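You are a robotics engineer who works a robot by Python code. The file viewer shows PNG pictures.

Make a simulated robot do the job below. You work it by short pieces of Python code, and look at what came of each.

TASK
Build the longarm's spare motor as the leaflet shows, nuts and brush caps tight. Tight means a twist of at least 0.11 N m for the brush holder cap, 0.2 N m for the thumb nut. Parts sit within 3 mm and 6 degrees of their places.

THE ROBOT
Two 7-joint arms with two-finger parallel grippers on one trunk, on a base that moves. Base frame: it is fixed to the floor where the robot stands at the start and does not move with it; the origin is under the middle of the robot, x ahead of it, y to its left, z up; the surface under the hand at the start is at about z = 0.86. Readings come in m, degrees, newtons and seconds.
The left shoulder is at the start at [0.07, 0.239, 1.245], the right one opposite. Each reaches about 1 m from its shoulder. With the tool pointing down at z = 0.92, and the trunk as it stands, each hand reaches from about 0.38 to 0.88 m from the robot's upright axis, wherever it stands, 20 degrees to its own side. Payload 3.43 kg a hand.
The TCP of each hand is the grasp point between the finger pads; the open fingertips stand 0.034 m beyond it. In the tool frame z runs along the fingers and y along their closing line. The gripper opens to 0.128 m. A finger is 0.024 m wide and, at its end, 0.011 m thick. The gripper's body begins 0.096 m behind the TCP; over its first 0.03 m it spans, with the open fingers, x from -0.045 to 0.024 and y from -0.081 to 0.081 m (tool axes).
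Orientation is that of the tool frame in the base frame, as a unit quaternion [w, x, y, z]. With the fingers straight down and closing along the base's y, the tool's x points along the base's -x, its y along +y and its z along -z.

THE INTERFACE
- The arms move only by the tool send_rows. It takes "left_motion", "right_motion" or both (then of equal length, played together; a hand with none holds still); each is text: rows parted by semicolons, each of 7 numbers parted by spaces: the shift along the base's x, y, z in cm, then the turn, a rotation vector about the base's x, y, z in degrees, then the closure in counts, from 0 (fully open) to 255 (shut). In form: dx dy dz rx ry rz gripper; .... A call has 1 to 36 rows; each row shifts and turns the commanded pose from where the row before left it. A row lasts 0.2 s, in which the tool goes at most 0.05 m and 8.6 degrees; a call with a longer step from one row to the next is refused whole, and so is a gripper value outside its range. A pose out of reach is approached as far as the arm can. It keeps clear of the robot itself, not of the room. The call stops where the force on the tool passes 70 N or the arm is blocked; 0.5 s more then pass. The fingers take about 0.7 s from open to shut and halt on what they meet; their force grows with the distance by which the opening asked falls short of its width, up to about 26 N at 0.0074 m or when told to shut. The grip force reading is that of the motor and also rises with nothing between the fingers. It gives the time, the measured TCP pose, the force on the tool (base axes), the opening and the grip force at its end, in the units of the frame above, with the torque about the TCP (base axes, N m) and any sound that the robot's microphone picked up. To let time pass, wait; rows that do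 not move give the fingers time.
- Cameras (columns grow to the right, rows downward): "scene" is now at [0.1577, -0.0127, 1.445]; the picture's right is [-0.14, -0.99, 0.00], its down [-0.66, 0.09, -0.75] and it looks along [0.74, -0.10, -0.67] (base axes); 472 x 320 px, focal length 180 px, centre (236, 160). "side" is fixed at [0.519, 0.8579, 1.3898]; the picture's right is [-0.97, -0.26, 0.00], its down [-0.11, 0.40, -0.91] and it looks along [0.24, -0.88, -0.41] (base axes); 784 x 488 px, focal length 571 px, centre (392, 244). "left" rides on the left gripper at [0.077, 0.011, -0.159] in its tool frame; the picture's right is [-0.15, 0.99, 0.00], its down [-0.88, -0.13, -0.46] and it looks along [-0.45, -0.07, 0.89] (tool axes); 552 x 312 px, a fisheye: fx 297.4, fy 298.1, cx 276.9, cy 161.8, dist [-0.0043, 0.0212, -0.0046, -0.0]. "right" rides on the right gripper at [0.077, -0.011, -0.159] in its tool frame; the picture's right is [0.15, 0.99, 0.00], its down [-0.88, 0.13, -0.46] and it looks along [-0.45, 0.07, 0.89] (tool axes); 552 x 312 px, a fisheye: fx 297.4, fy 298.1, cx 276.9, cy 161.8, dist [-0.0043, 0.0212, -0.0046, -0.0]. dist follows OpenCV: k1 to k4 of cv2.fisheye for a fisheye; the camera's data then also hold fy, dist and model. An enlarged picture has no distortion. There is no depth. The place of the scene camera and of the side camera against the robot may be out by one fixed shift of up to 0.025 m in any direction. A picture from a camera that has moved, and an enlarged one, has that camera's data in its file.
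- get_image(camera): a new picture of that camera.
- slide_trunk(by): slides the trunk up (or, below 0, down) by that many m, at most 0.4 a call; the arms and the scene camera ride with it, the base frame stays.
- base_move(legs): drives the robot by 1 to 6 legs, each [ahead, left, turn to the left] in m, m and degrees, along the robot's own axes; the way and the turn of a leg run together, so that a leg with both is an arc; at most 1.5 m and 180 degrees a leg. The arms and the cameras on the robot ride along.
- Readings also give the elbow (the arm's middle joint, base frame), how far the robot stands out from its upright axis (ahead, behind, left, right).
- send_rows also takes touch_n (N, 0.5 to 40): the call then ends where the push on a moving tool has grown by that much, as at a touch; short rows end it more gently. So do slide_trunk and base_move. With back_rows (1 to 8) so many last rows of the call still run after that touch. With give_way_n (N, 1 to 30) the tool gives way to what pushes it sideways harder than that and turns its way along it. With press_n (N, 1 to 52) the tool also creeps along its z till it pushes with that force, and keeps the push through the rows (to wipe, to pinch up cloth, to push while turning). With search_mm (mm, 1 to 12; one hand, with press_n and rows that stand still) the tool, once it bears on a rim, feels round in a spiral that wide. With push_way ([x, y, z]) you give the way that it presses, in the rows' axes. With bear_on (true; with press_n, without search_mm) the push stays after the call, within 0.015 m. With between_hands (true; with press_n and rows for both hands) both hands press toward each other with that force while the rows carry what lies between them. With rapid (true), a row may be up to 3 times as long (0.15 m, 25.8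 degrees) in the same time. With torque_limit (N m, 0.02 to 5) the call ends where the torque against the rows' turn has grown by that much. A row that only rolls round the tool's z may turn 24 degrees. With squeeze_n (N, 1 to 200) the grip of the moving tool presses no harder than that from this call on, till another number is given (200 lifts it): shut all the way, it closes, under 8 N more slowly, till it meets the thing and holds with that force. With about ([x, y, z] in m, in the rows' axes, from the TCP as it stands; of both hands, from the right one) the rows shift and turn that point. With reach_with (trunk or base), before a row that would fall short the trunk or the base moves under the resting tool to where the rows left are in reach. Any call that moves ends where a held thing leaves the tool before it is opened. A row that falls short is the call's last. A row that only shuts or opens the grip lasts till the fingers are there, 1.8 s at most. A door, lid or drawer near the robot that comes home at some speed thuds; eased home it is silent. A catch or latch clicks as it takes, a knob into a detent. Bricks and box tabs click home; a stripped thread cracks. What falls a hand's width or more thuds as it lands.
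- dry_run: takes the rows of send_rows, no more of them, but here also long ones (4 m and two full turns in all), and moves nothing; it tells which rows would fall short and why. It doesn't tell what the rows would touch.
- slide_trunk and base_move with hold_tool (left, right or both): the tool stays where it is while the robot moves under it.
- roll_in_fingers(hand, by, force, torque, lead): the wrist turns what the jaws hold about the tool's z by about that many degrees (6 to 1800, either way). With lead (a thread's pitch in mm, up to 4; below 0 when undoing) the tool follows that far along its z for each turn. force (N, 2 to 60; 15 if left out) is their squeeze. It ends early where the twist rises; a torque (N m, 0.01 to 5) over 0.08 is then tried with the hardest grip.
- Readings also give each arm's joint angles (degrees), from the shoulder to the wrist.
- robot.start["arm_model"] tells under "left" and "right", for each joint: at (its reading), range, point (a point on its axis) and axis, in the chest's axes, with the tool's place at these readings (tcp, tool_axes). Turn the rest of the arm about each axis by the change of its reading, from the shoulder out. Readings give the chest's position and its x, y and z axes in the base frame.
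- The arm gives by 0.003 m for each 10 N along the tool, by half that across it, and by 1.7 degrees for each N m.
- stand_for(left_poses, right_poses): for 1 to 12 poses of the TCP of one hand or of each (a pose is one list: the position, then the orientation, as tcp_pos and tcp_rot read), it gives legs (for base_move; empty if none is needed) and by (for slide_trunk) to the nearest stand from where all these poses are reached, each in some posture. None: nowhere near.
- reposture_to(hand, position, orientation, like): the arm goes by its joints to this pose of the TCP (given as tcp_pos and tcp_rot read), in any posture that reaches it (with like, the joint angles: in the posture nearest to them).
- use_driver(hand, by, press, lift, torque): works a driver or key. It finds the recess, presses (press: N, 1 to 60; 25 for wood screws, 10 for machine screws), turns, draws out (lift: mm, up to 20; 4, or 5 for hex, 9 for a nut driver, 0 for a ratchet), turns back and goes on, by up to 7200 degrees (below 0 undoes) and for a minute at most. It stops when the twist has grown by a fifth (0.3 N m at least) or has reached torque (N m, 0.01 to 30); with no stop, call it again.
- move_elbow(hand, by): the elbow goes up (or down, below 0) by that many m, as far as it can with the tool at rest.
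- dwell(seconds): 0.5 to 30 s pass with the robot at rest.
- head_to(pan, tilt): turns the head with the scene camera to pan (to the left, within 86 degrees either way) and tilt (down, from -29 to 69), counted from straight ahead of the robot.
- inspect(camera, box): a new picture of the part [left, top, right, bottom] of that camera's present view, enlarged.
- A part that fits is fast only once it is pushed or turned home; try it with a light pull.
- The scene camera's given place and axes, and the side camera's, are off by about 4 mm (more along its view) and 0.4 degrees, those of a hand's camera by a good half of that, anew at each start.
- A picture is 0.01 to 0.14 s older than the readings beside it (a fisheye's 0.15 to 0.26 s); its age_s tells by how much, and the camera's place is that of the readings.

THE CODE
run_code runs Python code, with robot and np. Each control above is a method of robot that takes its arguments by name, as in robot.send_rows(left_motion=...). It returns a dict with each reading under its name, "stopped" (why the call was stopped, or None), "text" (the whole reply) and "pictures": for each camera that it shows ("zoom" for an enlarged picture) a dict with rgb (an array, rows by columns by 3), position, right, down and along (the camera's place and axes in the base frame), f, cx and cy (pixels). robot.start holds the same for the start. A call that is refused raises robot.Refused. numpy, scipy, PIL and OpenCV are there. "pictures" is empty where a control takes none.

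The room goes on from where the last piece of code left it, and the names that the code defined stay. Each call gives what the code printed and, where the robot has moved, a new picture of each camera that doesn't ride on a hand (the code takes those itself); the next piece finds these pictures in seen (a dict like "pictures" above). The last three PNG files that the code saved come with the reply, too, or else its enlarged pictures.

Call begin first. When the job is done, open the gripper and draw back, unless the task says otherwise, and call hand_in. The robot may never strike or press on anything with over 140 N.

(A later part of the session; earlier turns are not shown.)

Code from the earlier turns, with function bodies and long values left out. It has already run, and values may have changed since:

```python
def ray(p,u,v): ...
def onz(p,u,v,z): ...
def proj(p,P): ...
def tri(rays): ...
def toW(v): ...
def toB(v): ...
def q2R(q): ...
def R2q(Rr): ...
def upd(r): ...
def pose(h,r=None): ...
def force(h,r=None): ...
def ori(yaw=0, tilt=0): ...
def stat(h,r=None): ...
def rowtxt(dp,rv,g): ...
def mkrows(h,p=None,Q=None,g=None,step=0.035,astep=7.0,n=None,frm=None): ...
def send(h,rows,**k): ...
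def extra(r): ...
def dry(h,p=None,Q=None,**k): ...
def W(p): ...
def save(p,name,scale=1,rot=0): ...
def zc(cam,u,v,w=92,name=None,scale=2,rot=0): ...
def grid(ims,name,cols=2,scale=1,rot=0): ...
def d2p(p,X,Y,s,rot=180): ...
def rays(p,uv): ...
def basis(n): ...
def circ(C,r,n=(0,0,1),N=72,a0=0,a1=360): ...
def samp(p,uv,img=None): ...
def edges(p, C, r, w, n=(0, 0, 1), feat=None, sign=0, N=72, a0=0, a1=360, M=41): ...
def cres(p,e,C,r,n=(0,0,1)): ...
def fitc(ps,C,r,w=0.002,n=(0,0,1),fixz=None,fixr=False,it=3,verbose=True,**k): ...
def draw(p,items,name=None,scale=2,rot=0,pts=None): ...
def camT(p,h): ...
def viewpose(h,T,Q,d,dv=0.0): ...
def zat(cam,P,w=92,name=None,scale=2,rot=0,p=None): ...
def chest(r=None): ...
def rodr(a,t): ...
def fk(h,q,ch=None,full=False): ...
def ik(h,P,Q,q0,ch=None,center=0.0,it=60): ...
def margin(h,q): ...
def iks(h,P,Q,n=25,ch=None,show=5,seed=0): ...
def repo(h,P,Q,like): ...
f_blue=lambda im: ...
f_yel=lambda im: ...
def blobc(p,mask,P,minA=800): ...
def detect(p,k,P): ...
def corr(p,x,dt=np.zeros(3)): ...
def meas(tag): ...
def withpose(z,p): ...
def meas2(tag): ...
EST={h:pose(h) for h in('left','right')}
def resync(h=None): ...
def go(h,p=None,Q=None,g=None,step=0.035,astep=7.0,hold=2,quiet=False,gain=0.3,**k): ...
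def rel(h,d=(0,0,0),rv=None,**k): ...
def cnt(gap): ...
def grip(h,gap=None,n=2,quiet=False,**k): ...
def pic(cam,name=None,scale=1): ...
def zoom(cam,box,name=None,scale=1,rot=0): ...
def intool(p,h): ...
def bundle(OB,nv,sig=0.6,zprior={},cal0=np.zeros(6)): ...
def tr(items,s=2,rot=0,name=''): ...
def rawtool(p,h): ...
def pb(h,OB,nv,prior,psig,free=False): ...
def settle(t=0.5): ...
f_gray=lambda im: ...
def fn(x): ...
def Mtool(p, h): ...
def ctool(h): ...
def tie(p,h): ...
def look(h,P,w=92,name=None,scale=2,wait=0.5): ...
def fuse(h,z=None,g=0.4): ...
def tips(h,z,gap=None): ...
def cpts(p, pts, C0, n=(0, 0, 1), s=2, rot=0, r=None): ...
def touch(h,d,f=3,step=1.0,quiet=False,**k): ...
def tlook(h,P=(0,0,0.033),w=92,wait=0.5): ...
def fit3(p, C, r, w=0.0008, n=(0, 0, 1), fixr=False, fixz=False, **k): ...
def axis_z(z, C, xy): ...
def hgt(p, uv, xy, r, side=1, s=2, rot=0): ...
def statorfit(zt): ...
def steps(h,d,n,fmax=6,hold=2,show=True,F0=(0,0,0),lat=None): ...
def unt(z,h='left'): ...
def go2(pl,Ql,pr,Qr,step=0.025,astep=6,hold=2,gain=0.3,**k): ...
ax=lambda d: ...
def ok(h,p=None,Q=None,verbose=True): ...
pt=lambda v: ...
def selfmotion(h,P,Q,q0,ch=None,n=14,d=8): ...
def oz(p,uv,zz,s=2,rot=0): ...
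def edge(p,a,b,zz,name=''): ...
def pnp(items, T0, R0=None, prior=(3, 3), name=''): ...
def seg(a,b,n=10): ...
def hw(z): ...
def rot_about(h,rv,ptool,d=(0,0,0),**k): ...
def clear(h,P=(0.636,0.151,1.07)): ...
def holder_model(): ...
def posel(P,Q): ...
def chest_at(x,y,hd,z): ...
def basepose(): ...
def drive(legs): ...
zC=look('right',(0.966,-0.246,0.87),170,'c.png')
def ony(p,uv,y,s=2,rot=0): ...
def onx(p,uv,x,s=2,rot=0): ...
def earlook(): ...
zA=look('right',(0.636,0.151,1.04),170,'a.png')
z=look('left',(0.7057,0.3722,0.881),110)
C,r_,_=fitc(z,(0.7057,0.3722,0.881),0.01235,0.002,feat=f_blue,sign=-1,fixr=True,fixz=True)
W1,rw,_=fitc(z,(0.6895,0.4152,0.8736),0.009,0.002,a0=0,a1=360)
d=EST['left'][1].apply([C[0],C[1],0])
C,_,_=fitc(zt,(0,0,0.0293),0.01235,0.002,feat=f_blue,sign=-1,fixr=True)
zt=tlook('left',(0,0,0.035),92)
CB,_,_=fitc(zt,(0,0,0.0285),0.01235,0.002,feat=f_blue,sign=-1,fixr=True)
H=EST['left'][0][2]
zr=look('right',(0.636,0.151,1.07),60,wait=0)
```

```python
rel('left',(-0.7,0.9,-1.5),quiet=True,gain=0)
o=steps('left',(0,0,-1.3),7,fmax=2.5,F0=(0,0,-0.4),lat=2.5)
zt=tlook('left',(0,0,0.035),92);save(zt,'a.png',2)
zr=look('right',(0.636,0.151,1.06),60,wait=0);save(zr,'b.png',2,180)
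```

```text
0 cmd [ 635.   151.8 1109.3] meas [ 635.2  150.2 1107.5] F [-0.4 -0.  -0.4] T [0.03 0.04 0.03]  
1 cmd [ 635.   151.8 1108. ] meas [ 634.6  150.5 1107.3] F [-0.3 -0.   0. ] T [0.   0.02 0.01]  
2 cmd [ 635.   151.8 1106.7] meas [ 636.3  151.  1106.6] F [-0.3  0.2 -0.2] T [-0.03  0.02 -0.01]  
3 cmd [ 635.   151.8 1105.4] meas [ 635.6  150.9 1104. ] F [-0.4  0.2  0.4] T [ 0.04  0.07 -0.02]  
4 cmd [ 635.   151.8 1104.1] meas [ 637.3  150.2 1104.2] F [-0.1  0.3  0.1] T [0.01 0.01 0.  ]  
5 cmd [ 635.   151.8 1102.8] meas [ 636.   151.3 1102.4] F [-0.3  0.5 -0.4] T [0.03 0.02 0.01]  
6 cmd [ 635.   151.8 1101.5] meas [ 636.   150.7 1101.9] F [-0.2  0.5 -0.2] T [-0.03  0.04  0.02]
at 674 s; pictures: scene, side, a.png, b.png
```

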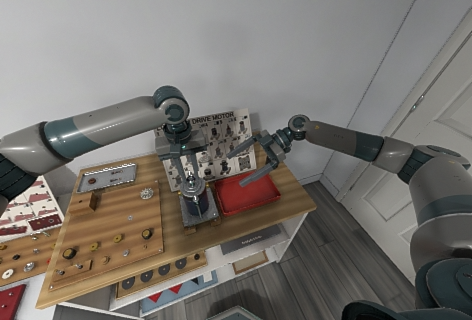

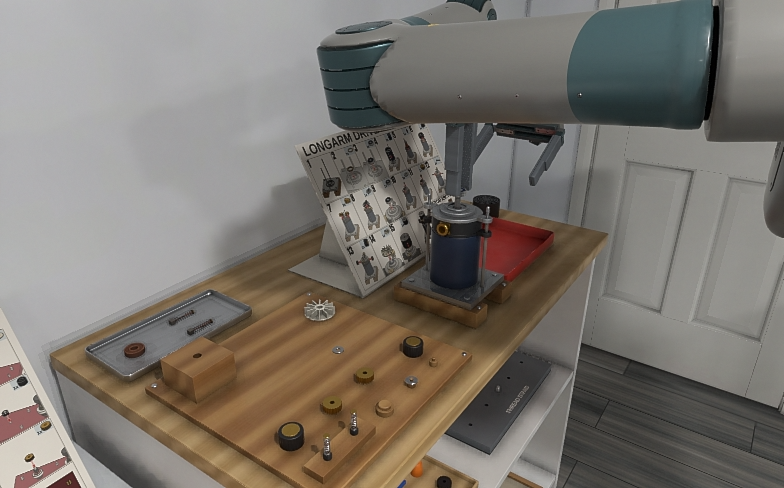

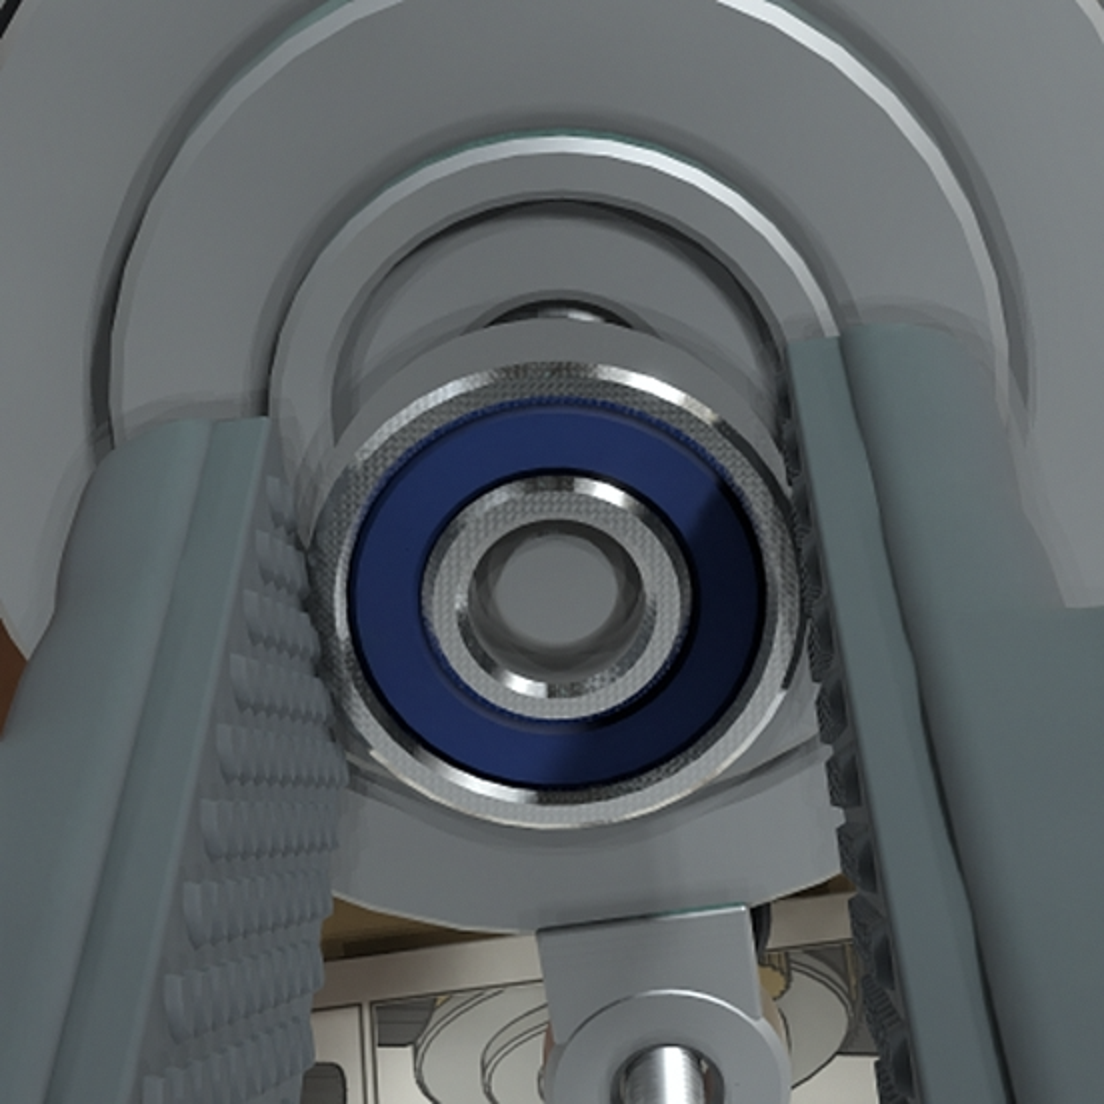

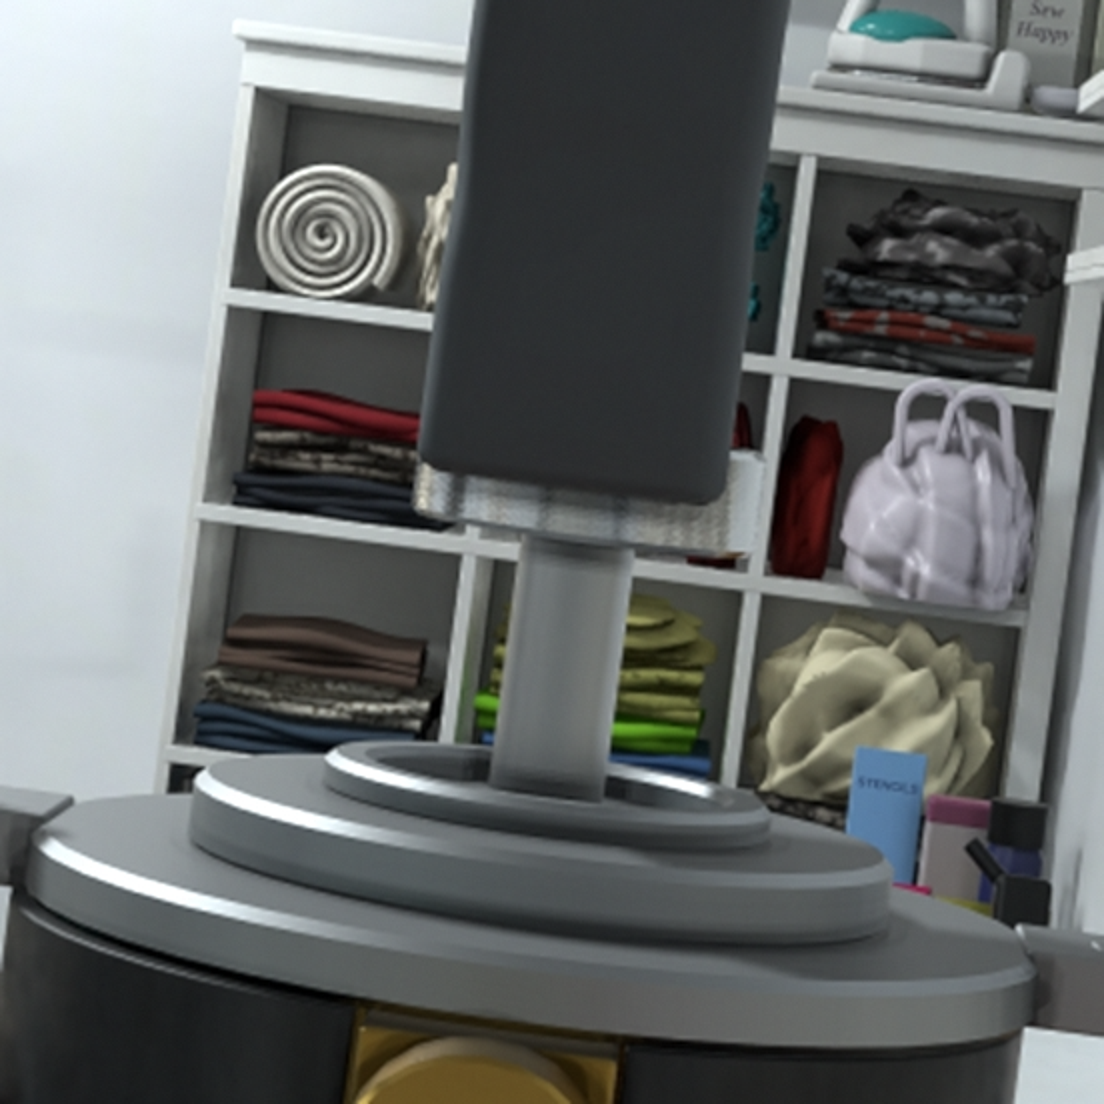

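```python
o=steps('left',(0,0,-3.3),6,fmax=3,F0=(0,0,-0.4),lat=3)
if len(o)==6 and o[-1][2][2]<2: o=steps('left',(0,0,-1.0),10,fmax=5,F0=(0,0,-0.4),lat=4)
zt=tlook('left',(0,0,0.035),92);save(zt,'a.png',2)
zr=look('right',(0.636,0.151,1.045),60,wait=0);save(zr,'b.png',2,180)
```

```text
0 cmd [ 635.   151.8 1098.2] meas [ 636.2  150.4 1098. ] F [ 0.3  0.1 -0.5] T [0.   0.05 0.02]  
1 cmd [ 635.   151.8 1094.9] meas [ 635.4  151.9 1094.8] F [ 0.1  0.4 -0.6] T [ 0.   -0.01  0.02]  
2 cmd [ 635.   151.8 1091.6] meas [ 636.   151.1 1090.1] F [-0.1 -0.1  0. ] T [-0.02 -0.02  0.01]  
3 cmd [ 635.   151.8 1088.3] meas [ 636.8  150.8 1088.1] F [-0.2  0.4 -0.3] T [0.05 0.02 0.01]  
4 cmd [ 635.   151.8 1085. ] meas [ 635.7  150.6 1084.1] F [-0.3  0.3  0.1] T [ 0.    0.   -0.01]  
5 cmd [ 635.   151.8 1081.7] meas [ 636.3  151.5 1082.1] F [ 0.1  0.4 -0.2] T [0.02 0.01 0.03]  
0 cmd [ 635.   151.8 1080.7] meas [ 637.4  150.9 1080. ] F [ 0.3  0.2 -0.7] T [ 0.01  0.05 -0.03]  
1 cmd [ 635.   151.8 1079.7] meas [ 635.3  149.6 1079.2] F [-0.3  0.2 -0.3] T [ 0.02 -0.    0.  ]  
2 cmd [ 635.   151.8 1078.7] meas [ 635.   149.5 1078.8] F [0.7 0.5 1.1] T [0.01 0.   0.04]  
3 cmd [ 635.   151.8 1077.7] meas [ 635.9  150.8 1077.4] F [-0.4 -0.1  0.1] T [ 0.04 -0.01  0.  ]  
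4 cmd [ 635.   151.8 1076.7] meas [ 635.6  151.1 1077.2] F [ 0.2 -1.2  2.1] T [-0.02 -0.01 -0.02]  
5 cmd [ 635.   151.8 1075.7] meas [ 635.6  151.1 1077.1] F [ 0.8 -1.3  4. ] T [-0.03 -0.02 -0.04]  
6 cmd [ 635.   151.8 1074.7] meas [ 635.6  151.1 1077.1] F [-0.  -1.3  5.6] T [0.03 0.04 0.05]
at 683 s; pictures: scene, side, a.png, b.png
```

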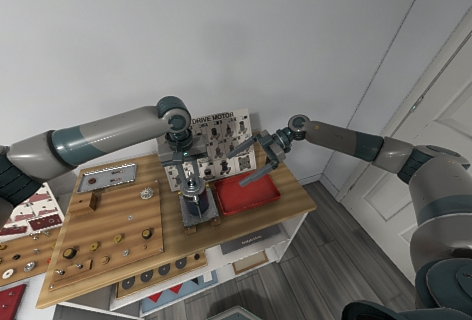

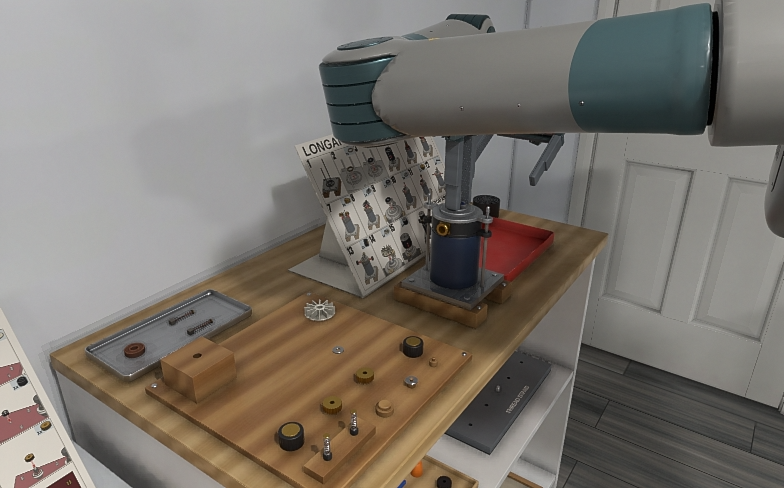

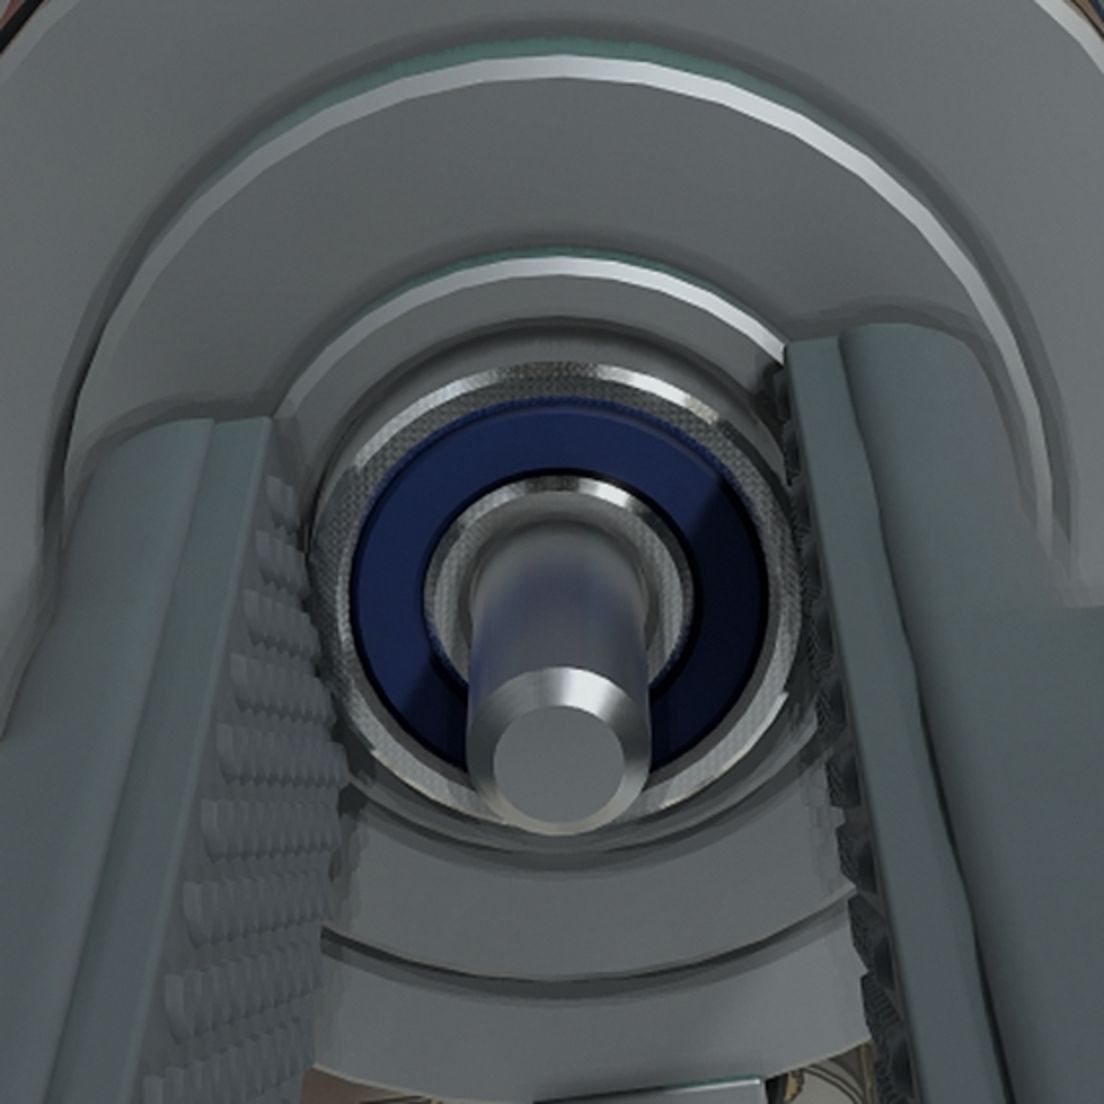

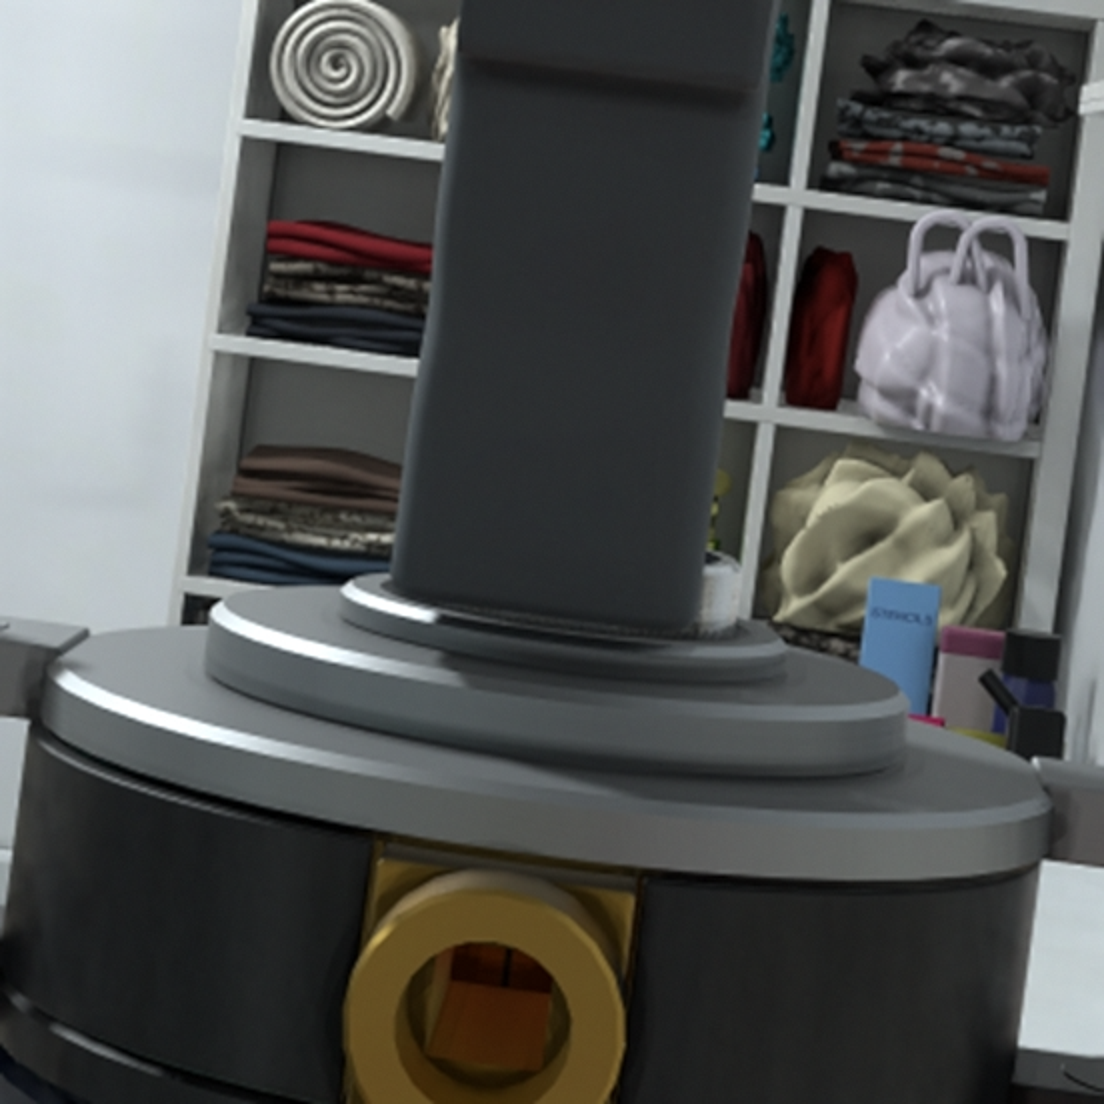

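```python
for z_ in (0.873,0.874,0.875): cpts(zC,[(490,560),(545,533),(601,575),(548,600)],z_)
rel('left',(0,0,2.0),quiet=True,gain=0)
grip('left',0.038,n=5)
rel('left',(0.3,-0.4,11),step=0.004,quiet=True,gain=0)
zr0=look('right',(0.636,0.151,1.045),60);save(zr0,'a.png',2,180)
grip('left',0.016,n=5)
touch('left',(0,0,-9),f=3,step=0.7)
o=steps('left',(0,0,-1.2),6,fmax=15,lat=6)
rel('left',(0,0,12),step=0.004,quiet=True,gain=0)
zr=look('right',(0.636,0.151,1.045),60);save(zr,'b.png',2,180)
```

```text
pts circle [ 968.51 -250.03  873.  ] dia 18.3 res [-0.64  0.61 -0.66  0.61]
pts circle [ 968.55 -251.69  874.  ] dia 18.17 res [-0.64  0.6  -0.66  0.61]
pts circle [ 968.59 -253.35  875.  ] dia 18.04 res [-0.63  0.6  -0.65  0.6 ]
  >> left joints allow a turn about the tool's z of: [250.0, -90.0]
left p=[0.6355 0.1499 1.0769] z=[ 0.002 -0.002 -1.   ] y=[ 0.001  1.    -0.002] F=[0.1 0.2 0.6] T=[-0.   -0.02  0.  ] gap=0.0385 gf=0.1 stop=None
  >> left joints allow a turn about the tool's z of: [250.0, -90.0]
left p=[0.6359 0.1502 1.088 ] z=[ 0.002  0.002 -1.   ] y=[0.003 1.    0.002] F=[-0.1  0.   0.1] T=[-0.04  0.02  0.01] gap=0.0157 gf=0.1 stop=None
  touch: stopped in row 13 (left hand): the force on the tool changed 
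left p=[0.6355 0.1506 1.081 ] z=[ 0.002  0.002 -1.   ] y=[0.003 1.    0.002] F=[-0.8  0.   0.2] T=[-0.01  0.02  0.03] gap=0.0157 gf=0.0 stop=stopped in row 13 (left hand): the force on the tool changed by as much as was asked; the commanded pose now lies on the row's line, as far along as the tool got
0 cmd [ 635.3  151.4 1079.8] meas [ 636.2  151.2 1081.9] F [ 0.7 -0.7  2.1] T [-0.08  0.02  0.03]  
1 cmd [ 635.3  151.4 1078.6] meas [ 636.2  151.2 1081.9] F [ 0.6 -1.2  6.1] T [-0.02 -0.01  0.01]  
2 cmd [ 635.3  151.4 1077.4] meas [ 636.2  151.2 1081.9] F [-0.7  0.   9.1] T [-0.03  0.06 -0.01]  
3 cmd [ 635.3  151.4 1076.2] meas [ 636.2  151.2 1081.9] F [-1.7  0.5 12.4] T [-0.03  0.13 -0.02]  
4 cmd [ 635.3  151.4 1075. ] meas [ 636.2  151.2 1081.9] F [-0.4  0.2 15.3] T [-0.    0.06 -0.06]  
  (resync)
left p=[0.6351 0.1504 1.0814] z=[-0.     0.002 -1.   ] y=[0.003 1.    0.002] F=[1.  0.2 3.3] T=[-0.02 -0.02  0.01] gap=0.0158 gf=0.1 stop=None
     err [-0.2 -1.  -5.6] [ 0.12 -0.01 -0.14]
at 697 s; pictures: scene, side, a.png, b.png
```

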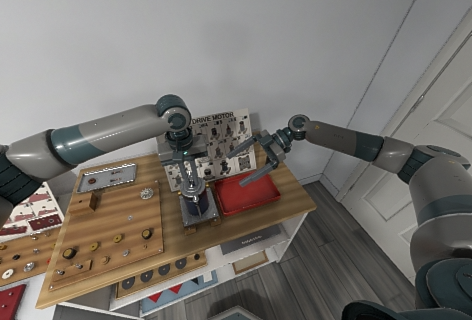

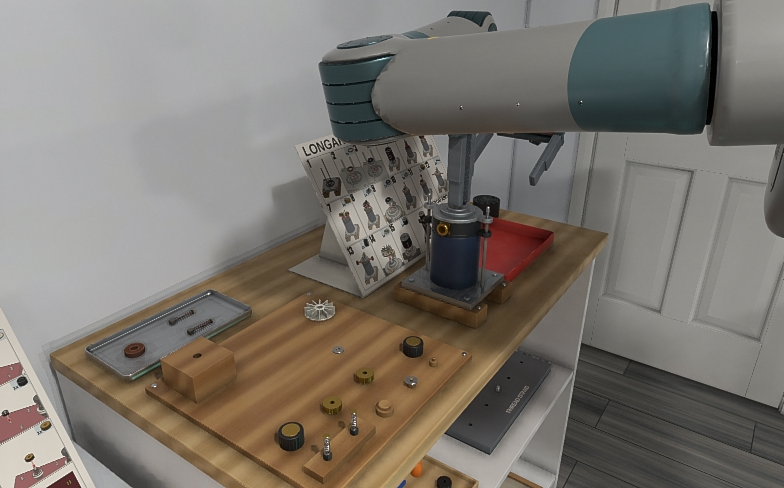

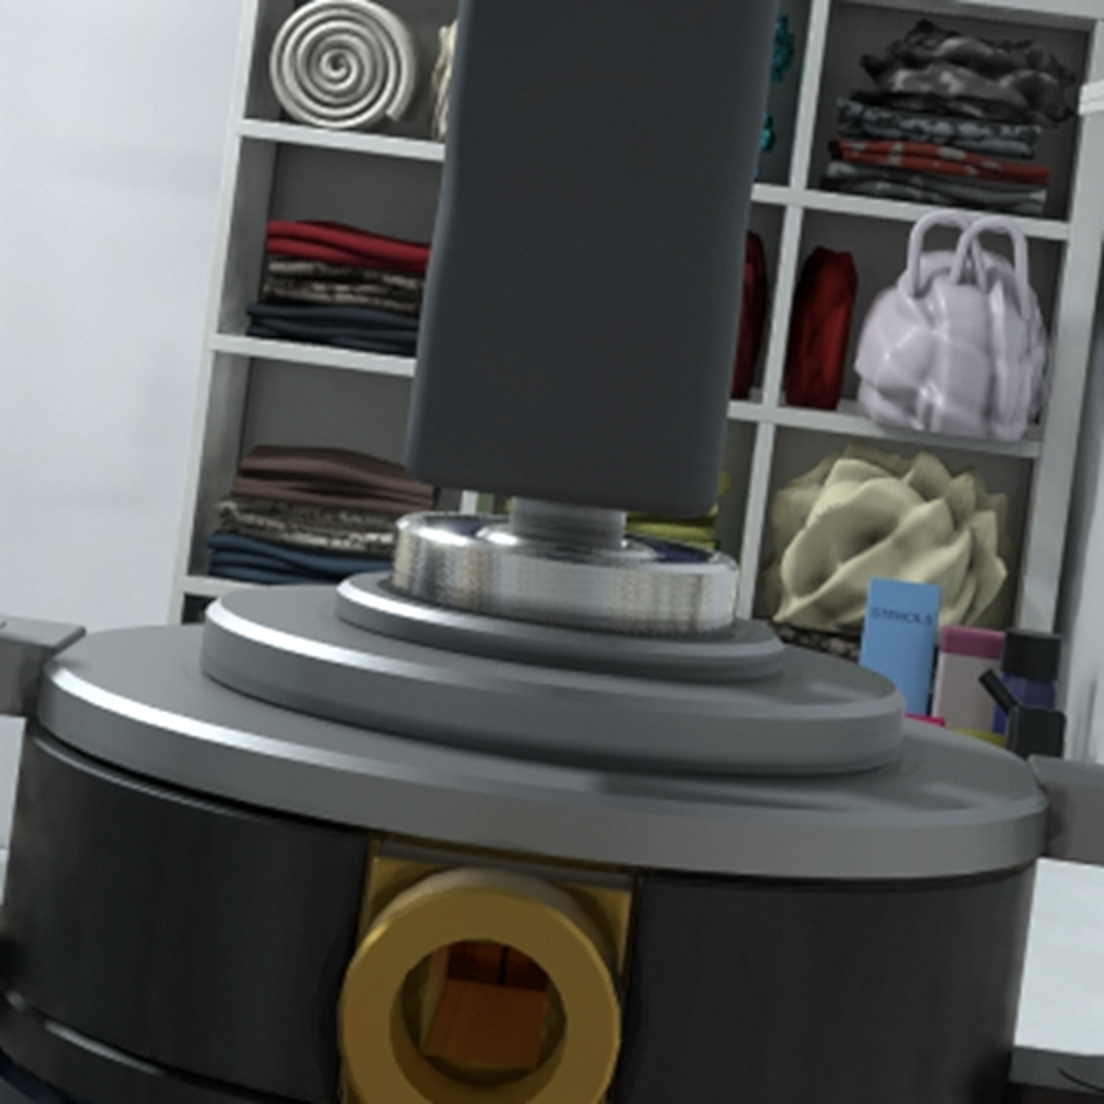

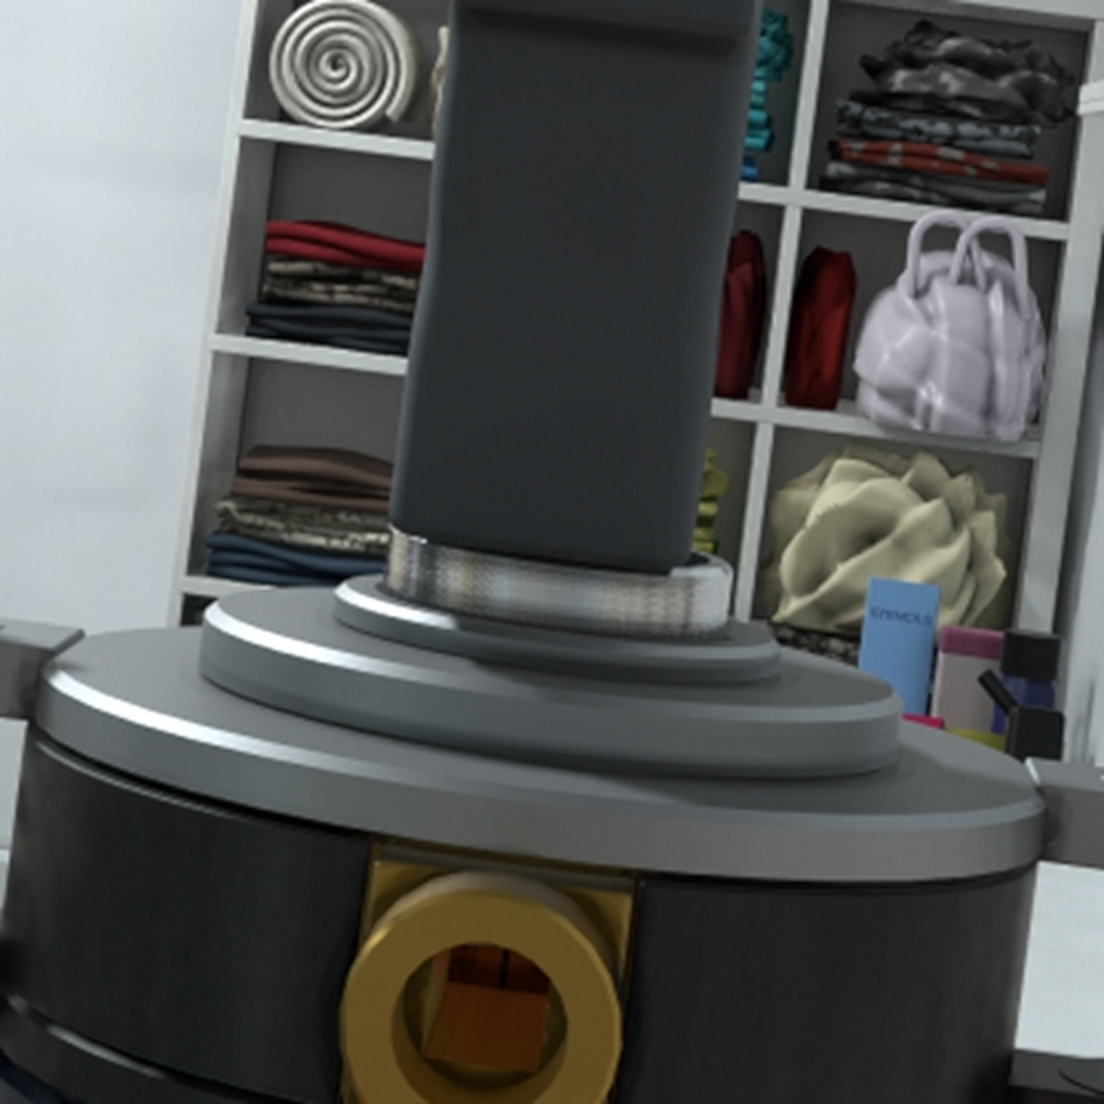

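```python
resync('left');rel('left',(0,0,45),step=0.01,quiet=True);resync('left')
for P,s in (((0.64,0.17,1.14),0.02),((0.68,0.36,1.10),0.03),((0.6898,0.4164,0.96),0.03),((0.6898,0.4164,0.918),0.012)):
    if not ok('left',P,ori(0)): break
    r=go('left',P,ori(0),step=s,quiet=True,g=cnt(0.027))
stat('left')
zt=tlook('left',(0,0,0.04),92);H=EST['left'][0][2]
C,rw,_=fitc(zt,(0,0,H-0.8736),0.009,0.002);C2,rh,_=fitc(zt,C,0.0034,0.001)
draw(zt,[circ(C,rw),circ(C2,rh),*tips('left',zt)],'a.png');
zr=look('right',(0.636,0.151,1.045),100,wait=0);save(zr,'b.png',2,180)
```

```text
left p=[0.6882 0.4178 0.9168] z=[ 0.006  0.003 -1.   ] y=[-0.001  1.     0.003] F=[ 0.  -0.4 -0.3] T=[-0.01  0.01  0.02] gap=0.0276 gf=0.1 stop=None
circle [ 0.     -0.0018  0.044 ] dia 17.83 mad 0.025 n 76
circle [-0.     -0.0018  0.044 ] dia 6.77 mad 0.016 n 76
at 707 s; pictures: scene, side, a.png, b.png
```

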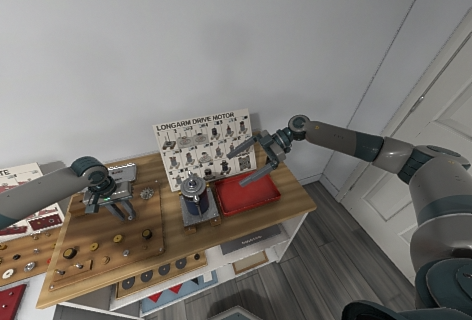

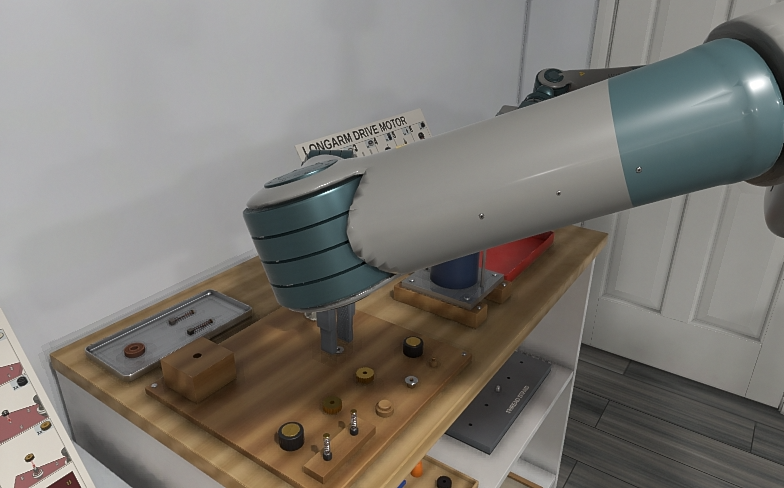

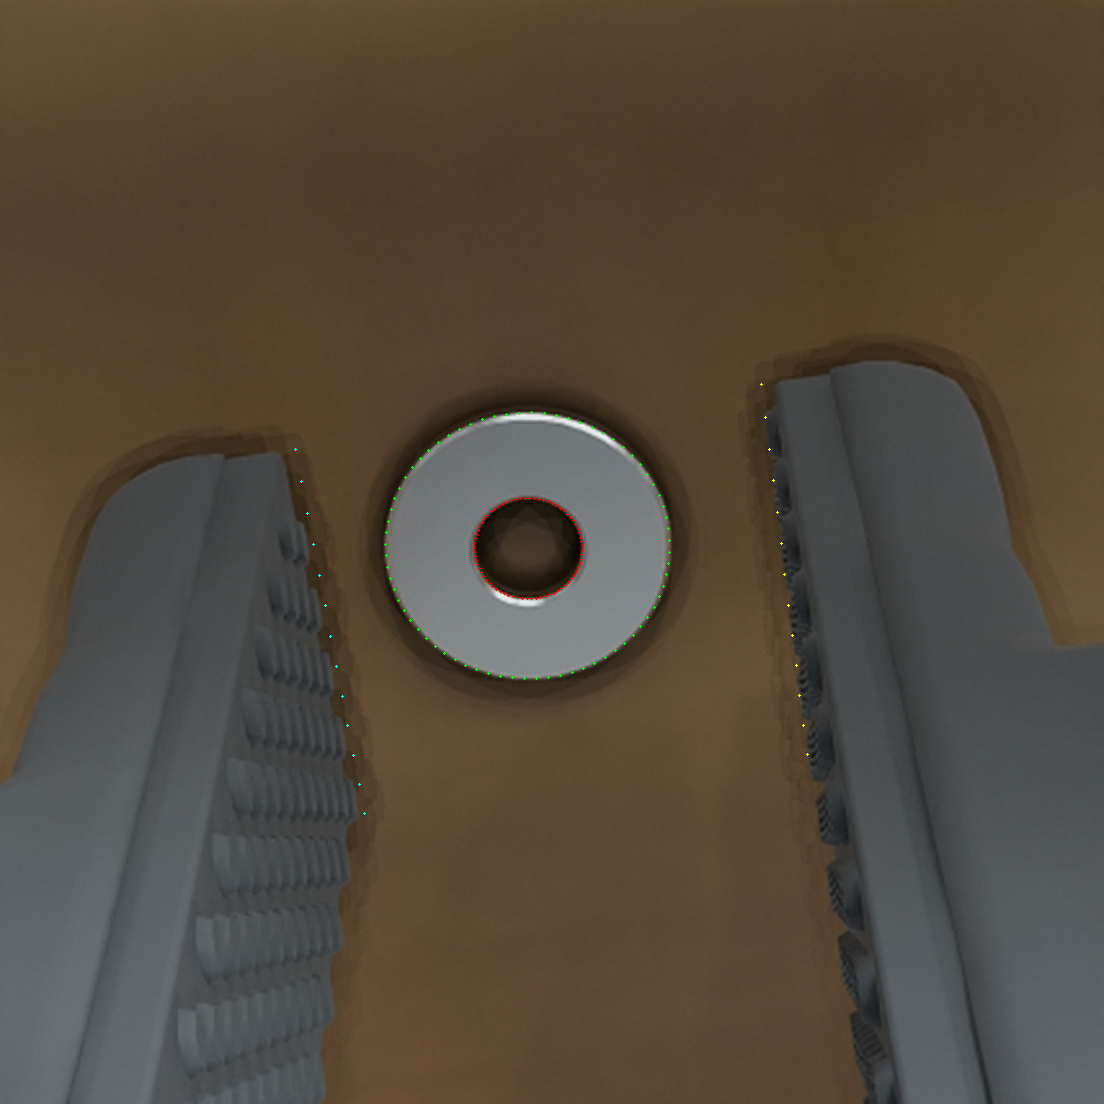

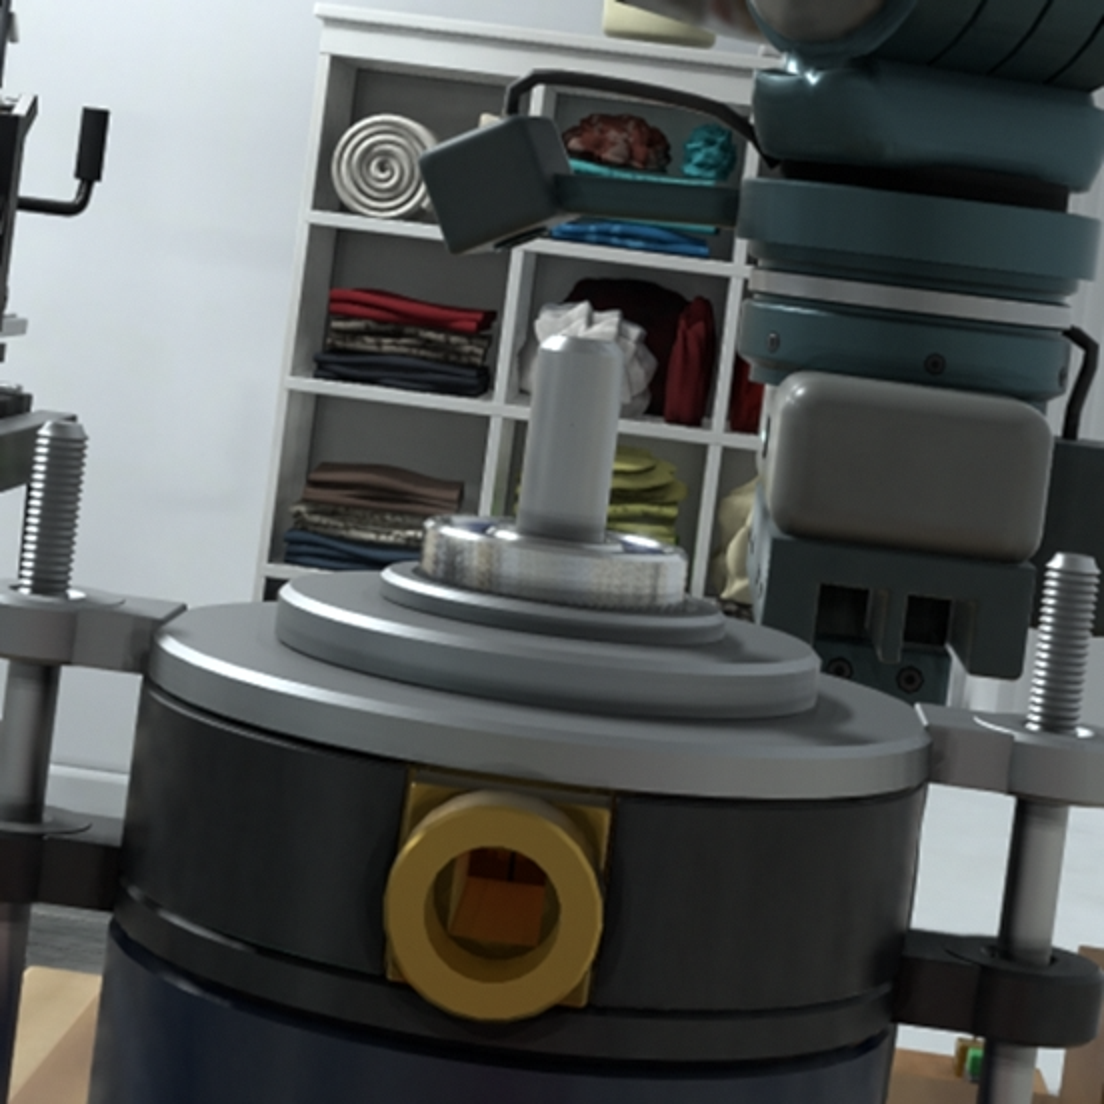

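```python
go('left',EST['left'][0]+np.array([0,-0.0018,-0.007]),ori(0),step=0.004,quiet=True)
touch('left',(0,0,-9),f=2,step=0.6)
zt=tlook('left',(0,0,0.033),70);stat('left')
C,rw,_=fitc(zt,(0,0,0.0324),0.009,0.002)
if abs(C[0])<0.003 and abs(C[1])<0.002:
    grip('left',None,n=7,squeeze_n=10)
    zt=tlook('left',(0,0,0.033),70);C,rw,_=fitc(zt,(0,0,0.0324),0.009,0.003)
    rel('left',(0,0,8),step=0.002)
    zt=tlook('left',(0,0,0.033),70);CW,rw,_=fitc(zt,C,0.009,0.002);fit3(zt,CW,0.009,fixz=True)
draw(zt,[circ(CW,rw),*tips('left',zt)],'a.png');
```

```text
touch: stopped in row 11 (left hand): the force on the tool changed 
left p=[0.6908 0.4156 0.9062] z=[ 0.001 -0.004 -1.   ] y=[-0.005  1.    -0.004] F=[ 0.1  0.  -0.5] T=[ 0.04 -0.01 -0.04] gap=0.0276 gf=0.1 stop=stopped in row 11 (left hand): the force on the tool changed by as much as was asked; the commanded pose now lies on the row's line, as far along as the tool got
left p=[0.691  0.4155 0.9063] z=[ 0.001 -0.004 -1.   ] y=[-0.005  1.    -0.004] F=[ 0.  -0.1  0. ] T=[0.   0.02 0.05] gap=0.0276 gf=0.2 stop=None
circle [0.0004 0.0007 0.0324] dia 17.84 mad 0.032 n 76
  >> left joints allow a turn about the tool's z of: [230.0, -120.0]
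left p=[0.6905 0.4151 0.9066] z=[-0.001 -0.004 -1.   ] y=[-0.005  1.    -0.004] F=[ 0.1 -0.   0.1] T=[0.03 0.01 0.04] gap=0.0162 gf=9.6 stop=None
circle [0.0005 0.     0.0324] dia 17.81 mad 0.056 n 62
  >> left joints allow a turn about the tool's z of: [230.0, -120.0]
left p=[0.6885 0.4145 0.9141] z=[-0.001 -0.004 -1.   ] y=[-0.005  1.    -0.004] F=[0.3 0.1 0.4] T=[ 0.01  0.03 -0.02] gap=0.0162 gf=9.5 stop=None
     err [-0.9 -0.5 -0.1] [-0.18  0.08  0.21]
circle [ 0.0005 -0.0001  0.0324] dia 17.86 mad 0.057 n 62
fit3 [ 0.47 -0.1  32.4 ] dia 18.07 n [0.032 0.037 0.999] mad 0.021
at 716 s; pictures: scene, side, a.png
```

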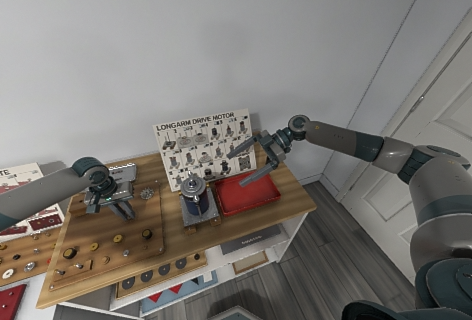

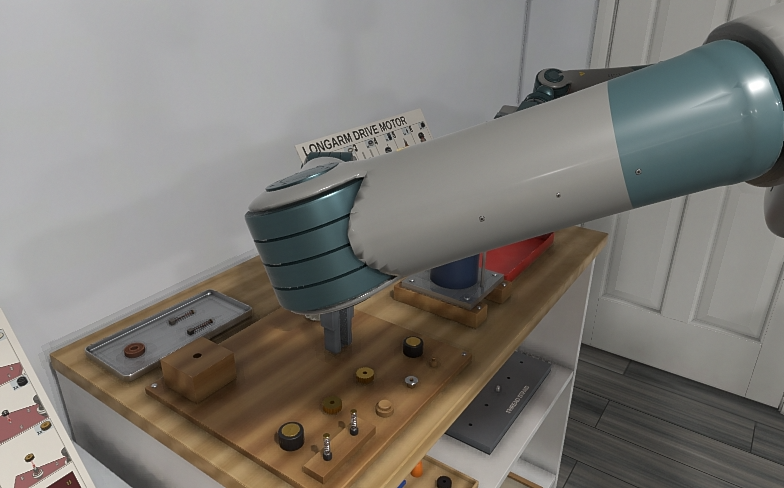

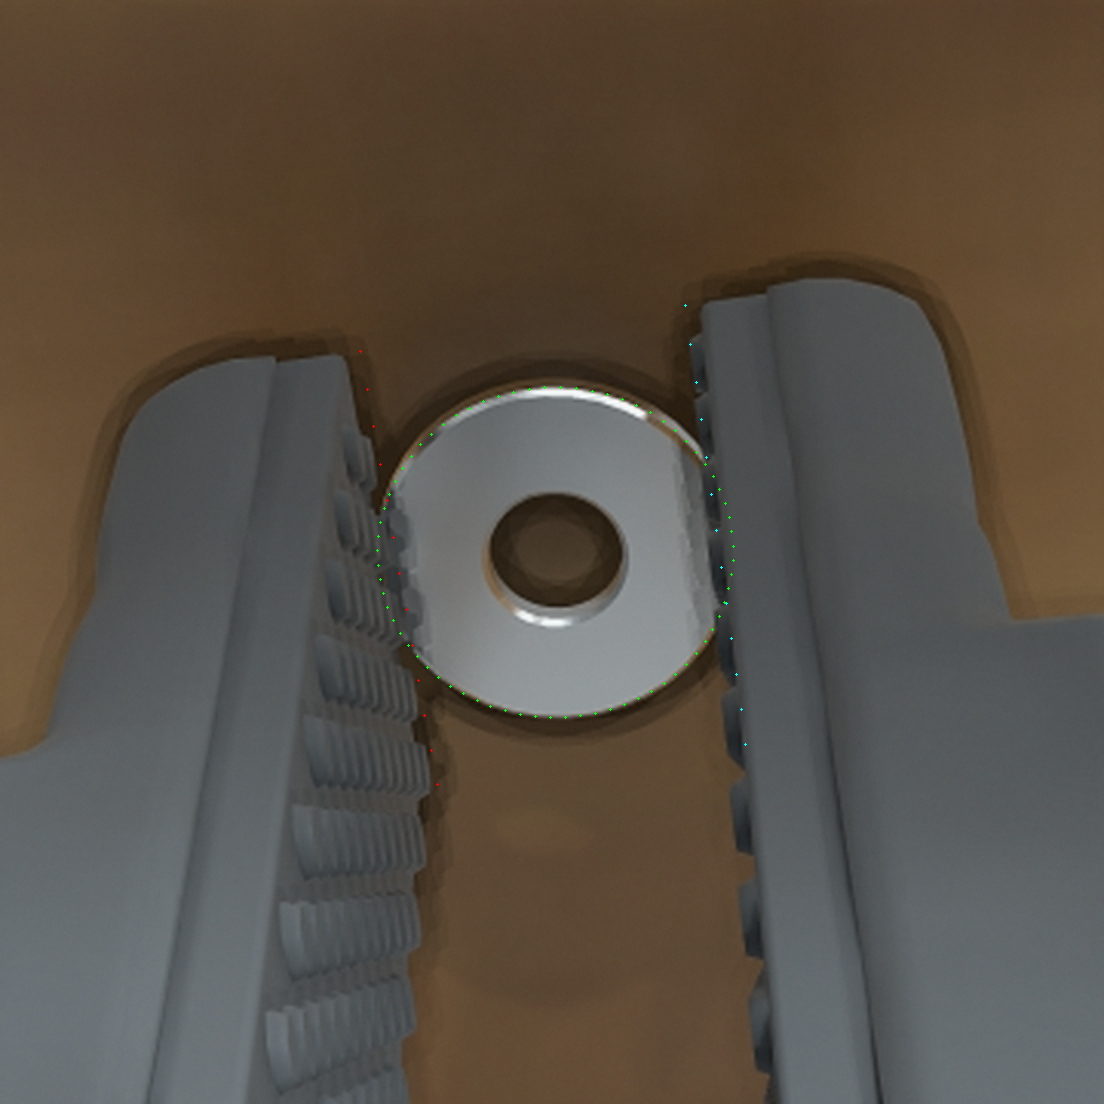

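```python
for P,s in (((0.69,0.40,1.0),0.02),((0.69,0.33,1.125),0.03),((0.6933,0.1512,1.125),0.03),((0.6933,0.1512,1.0895),0.01)):
    if not ok('left',P,ori(0)): break
    r=go('left',P,ori(0),step=s,quiet=True)
stat('left')
def washlook(rod,CW0):
    zt=tlook('left',(0,0,0.035),60);CW,rw,_=fitc(zt,CW0,0.009,0.001);H=EST['left'][0][2]
    draw(zt,[circ((CW[0],CW[1],H-1.0530),0.002,N=16),circ((CW[0],CW[1],H-1.052),0.003,N=24),circ((CW[0],CW[1],H-1.0328),0.0095,N=48)],'a.png')
    zr=look('right',(rod[0],rod[1],1.05),46,wait=0);save(zr,'b.png',2,180);return zt,zr,CW
zt,zr,CW=washlook((0.693,0.151),CW)
```

```text
left p=[0.6923 0.1497 1.0903] z=[ 0.001 -0.004 -1.   ] y=[ 0.005  1.    -0.004] F=[-0.1 -0.1 -0.4] T=[ 0.03 -0.01  0.01] gap=0.0162 gf=9.8 stop=None
circle [ 0.0003 -0.      0.0324] dia 17.73 mad 0.146 n 75
at 723 s; pictures: scene, side, a.png, b.png
```

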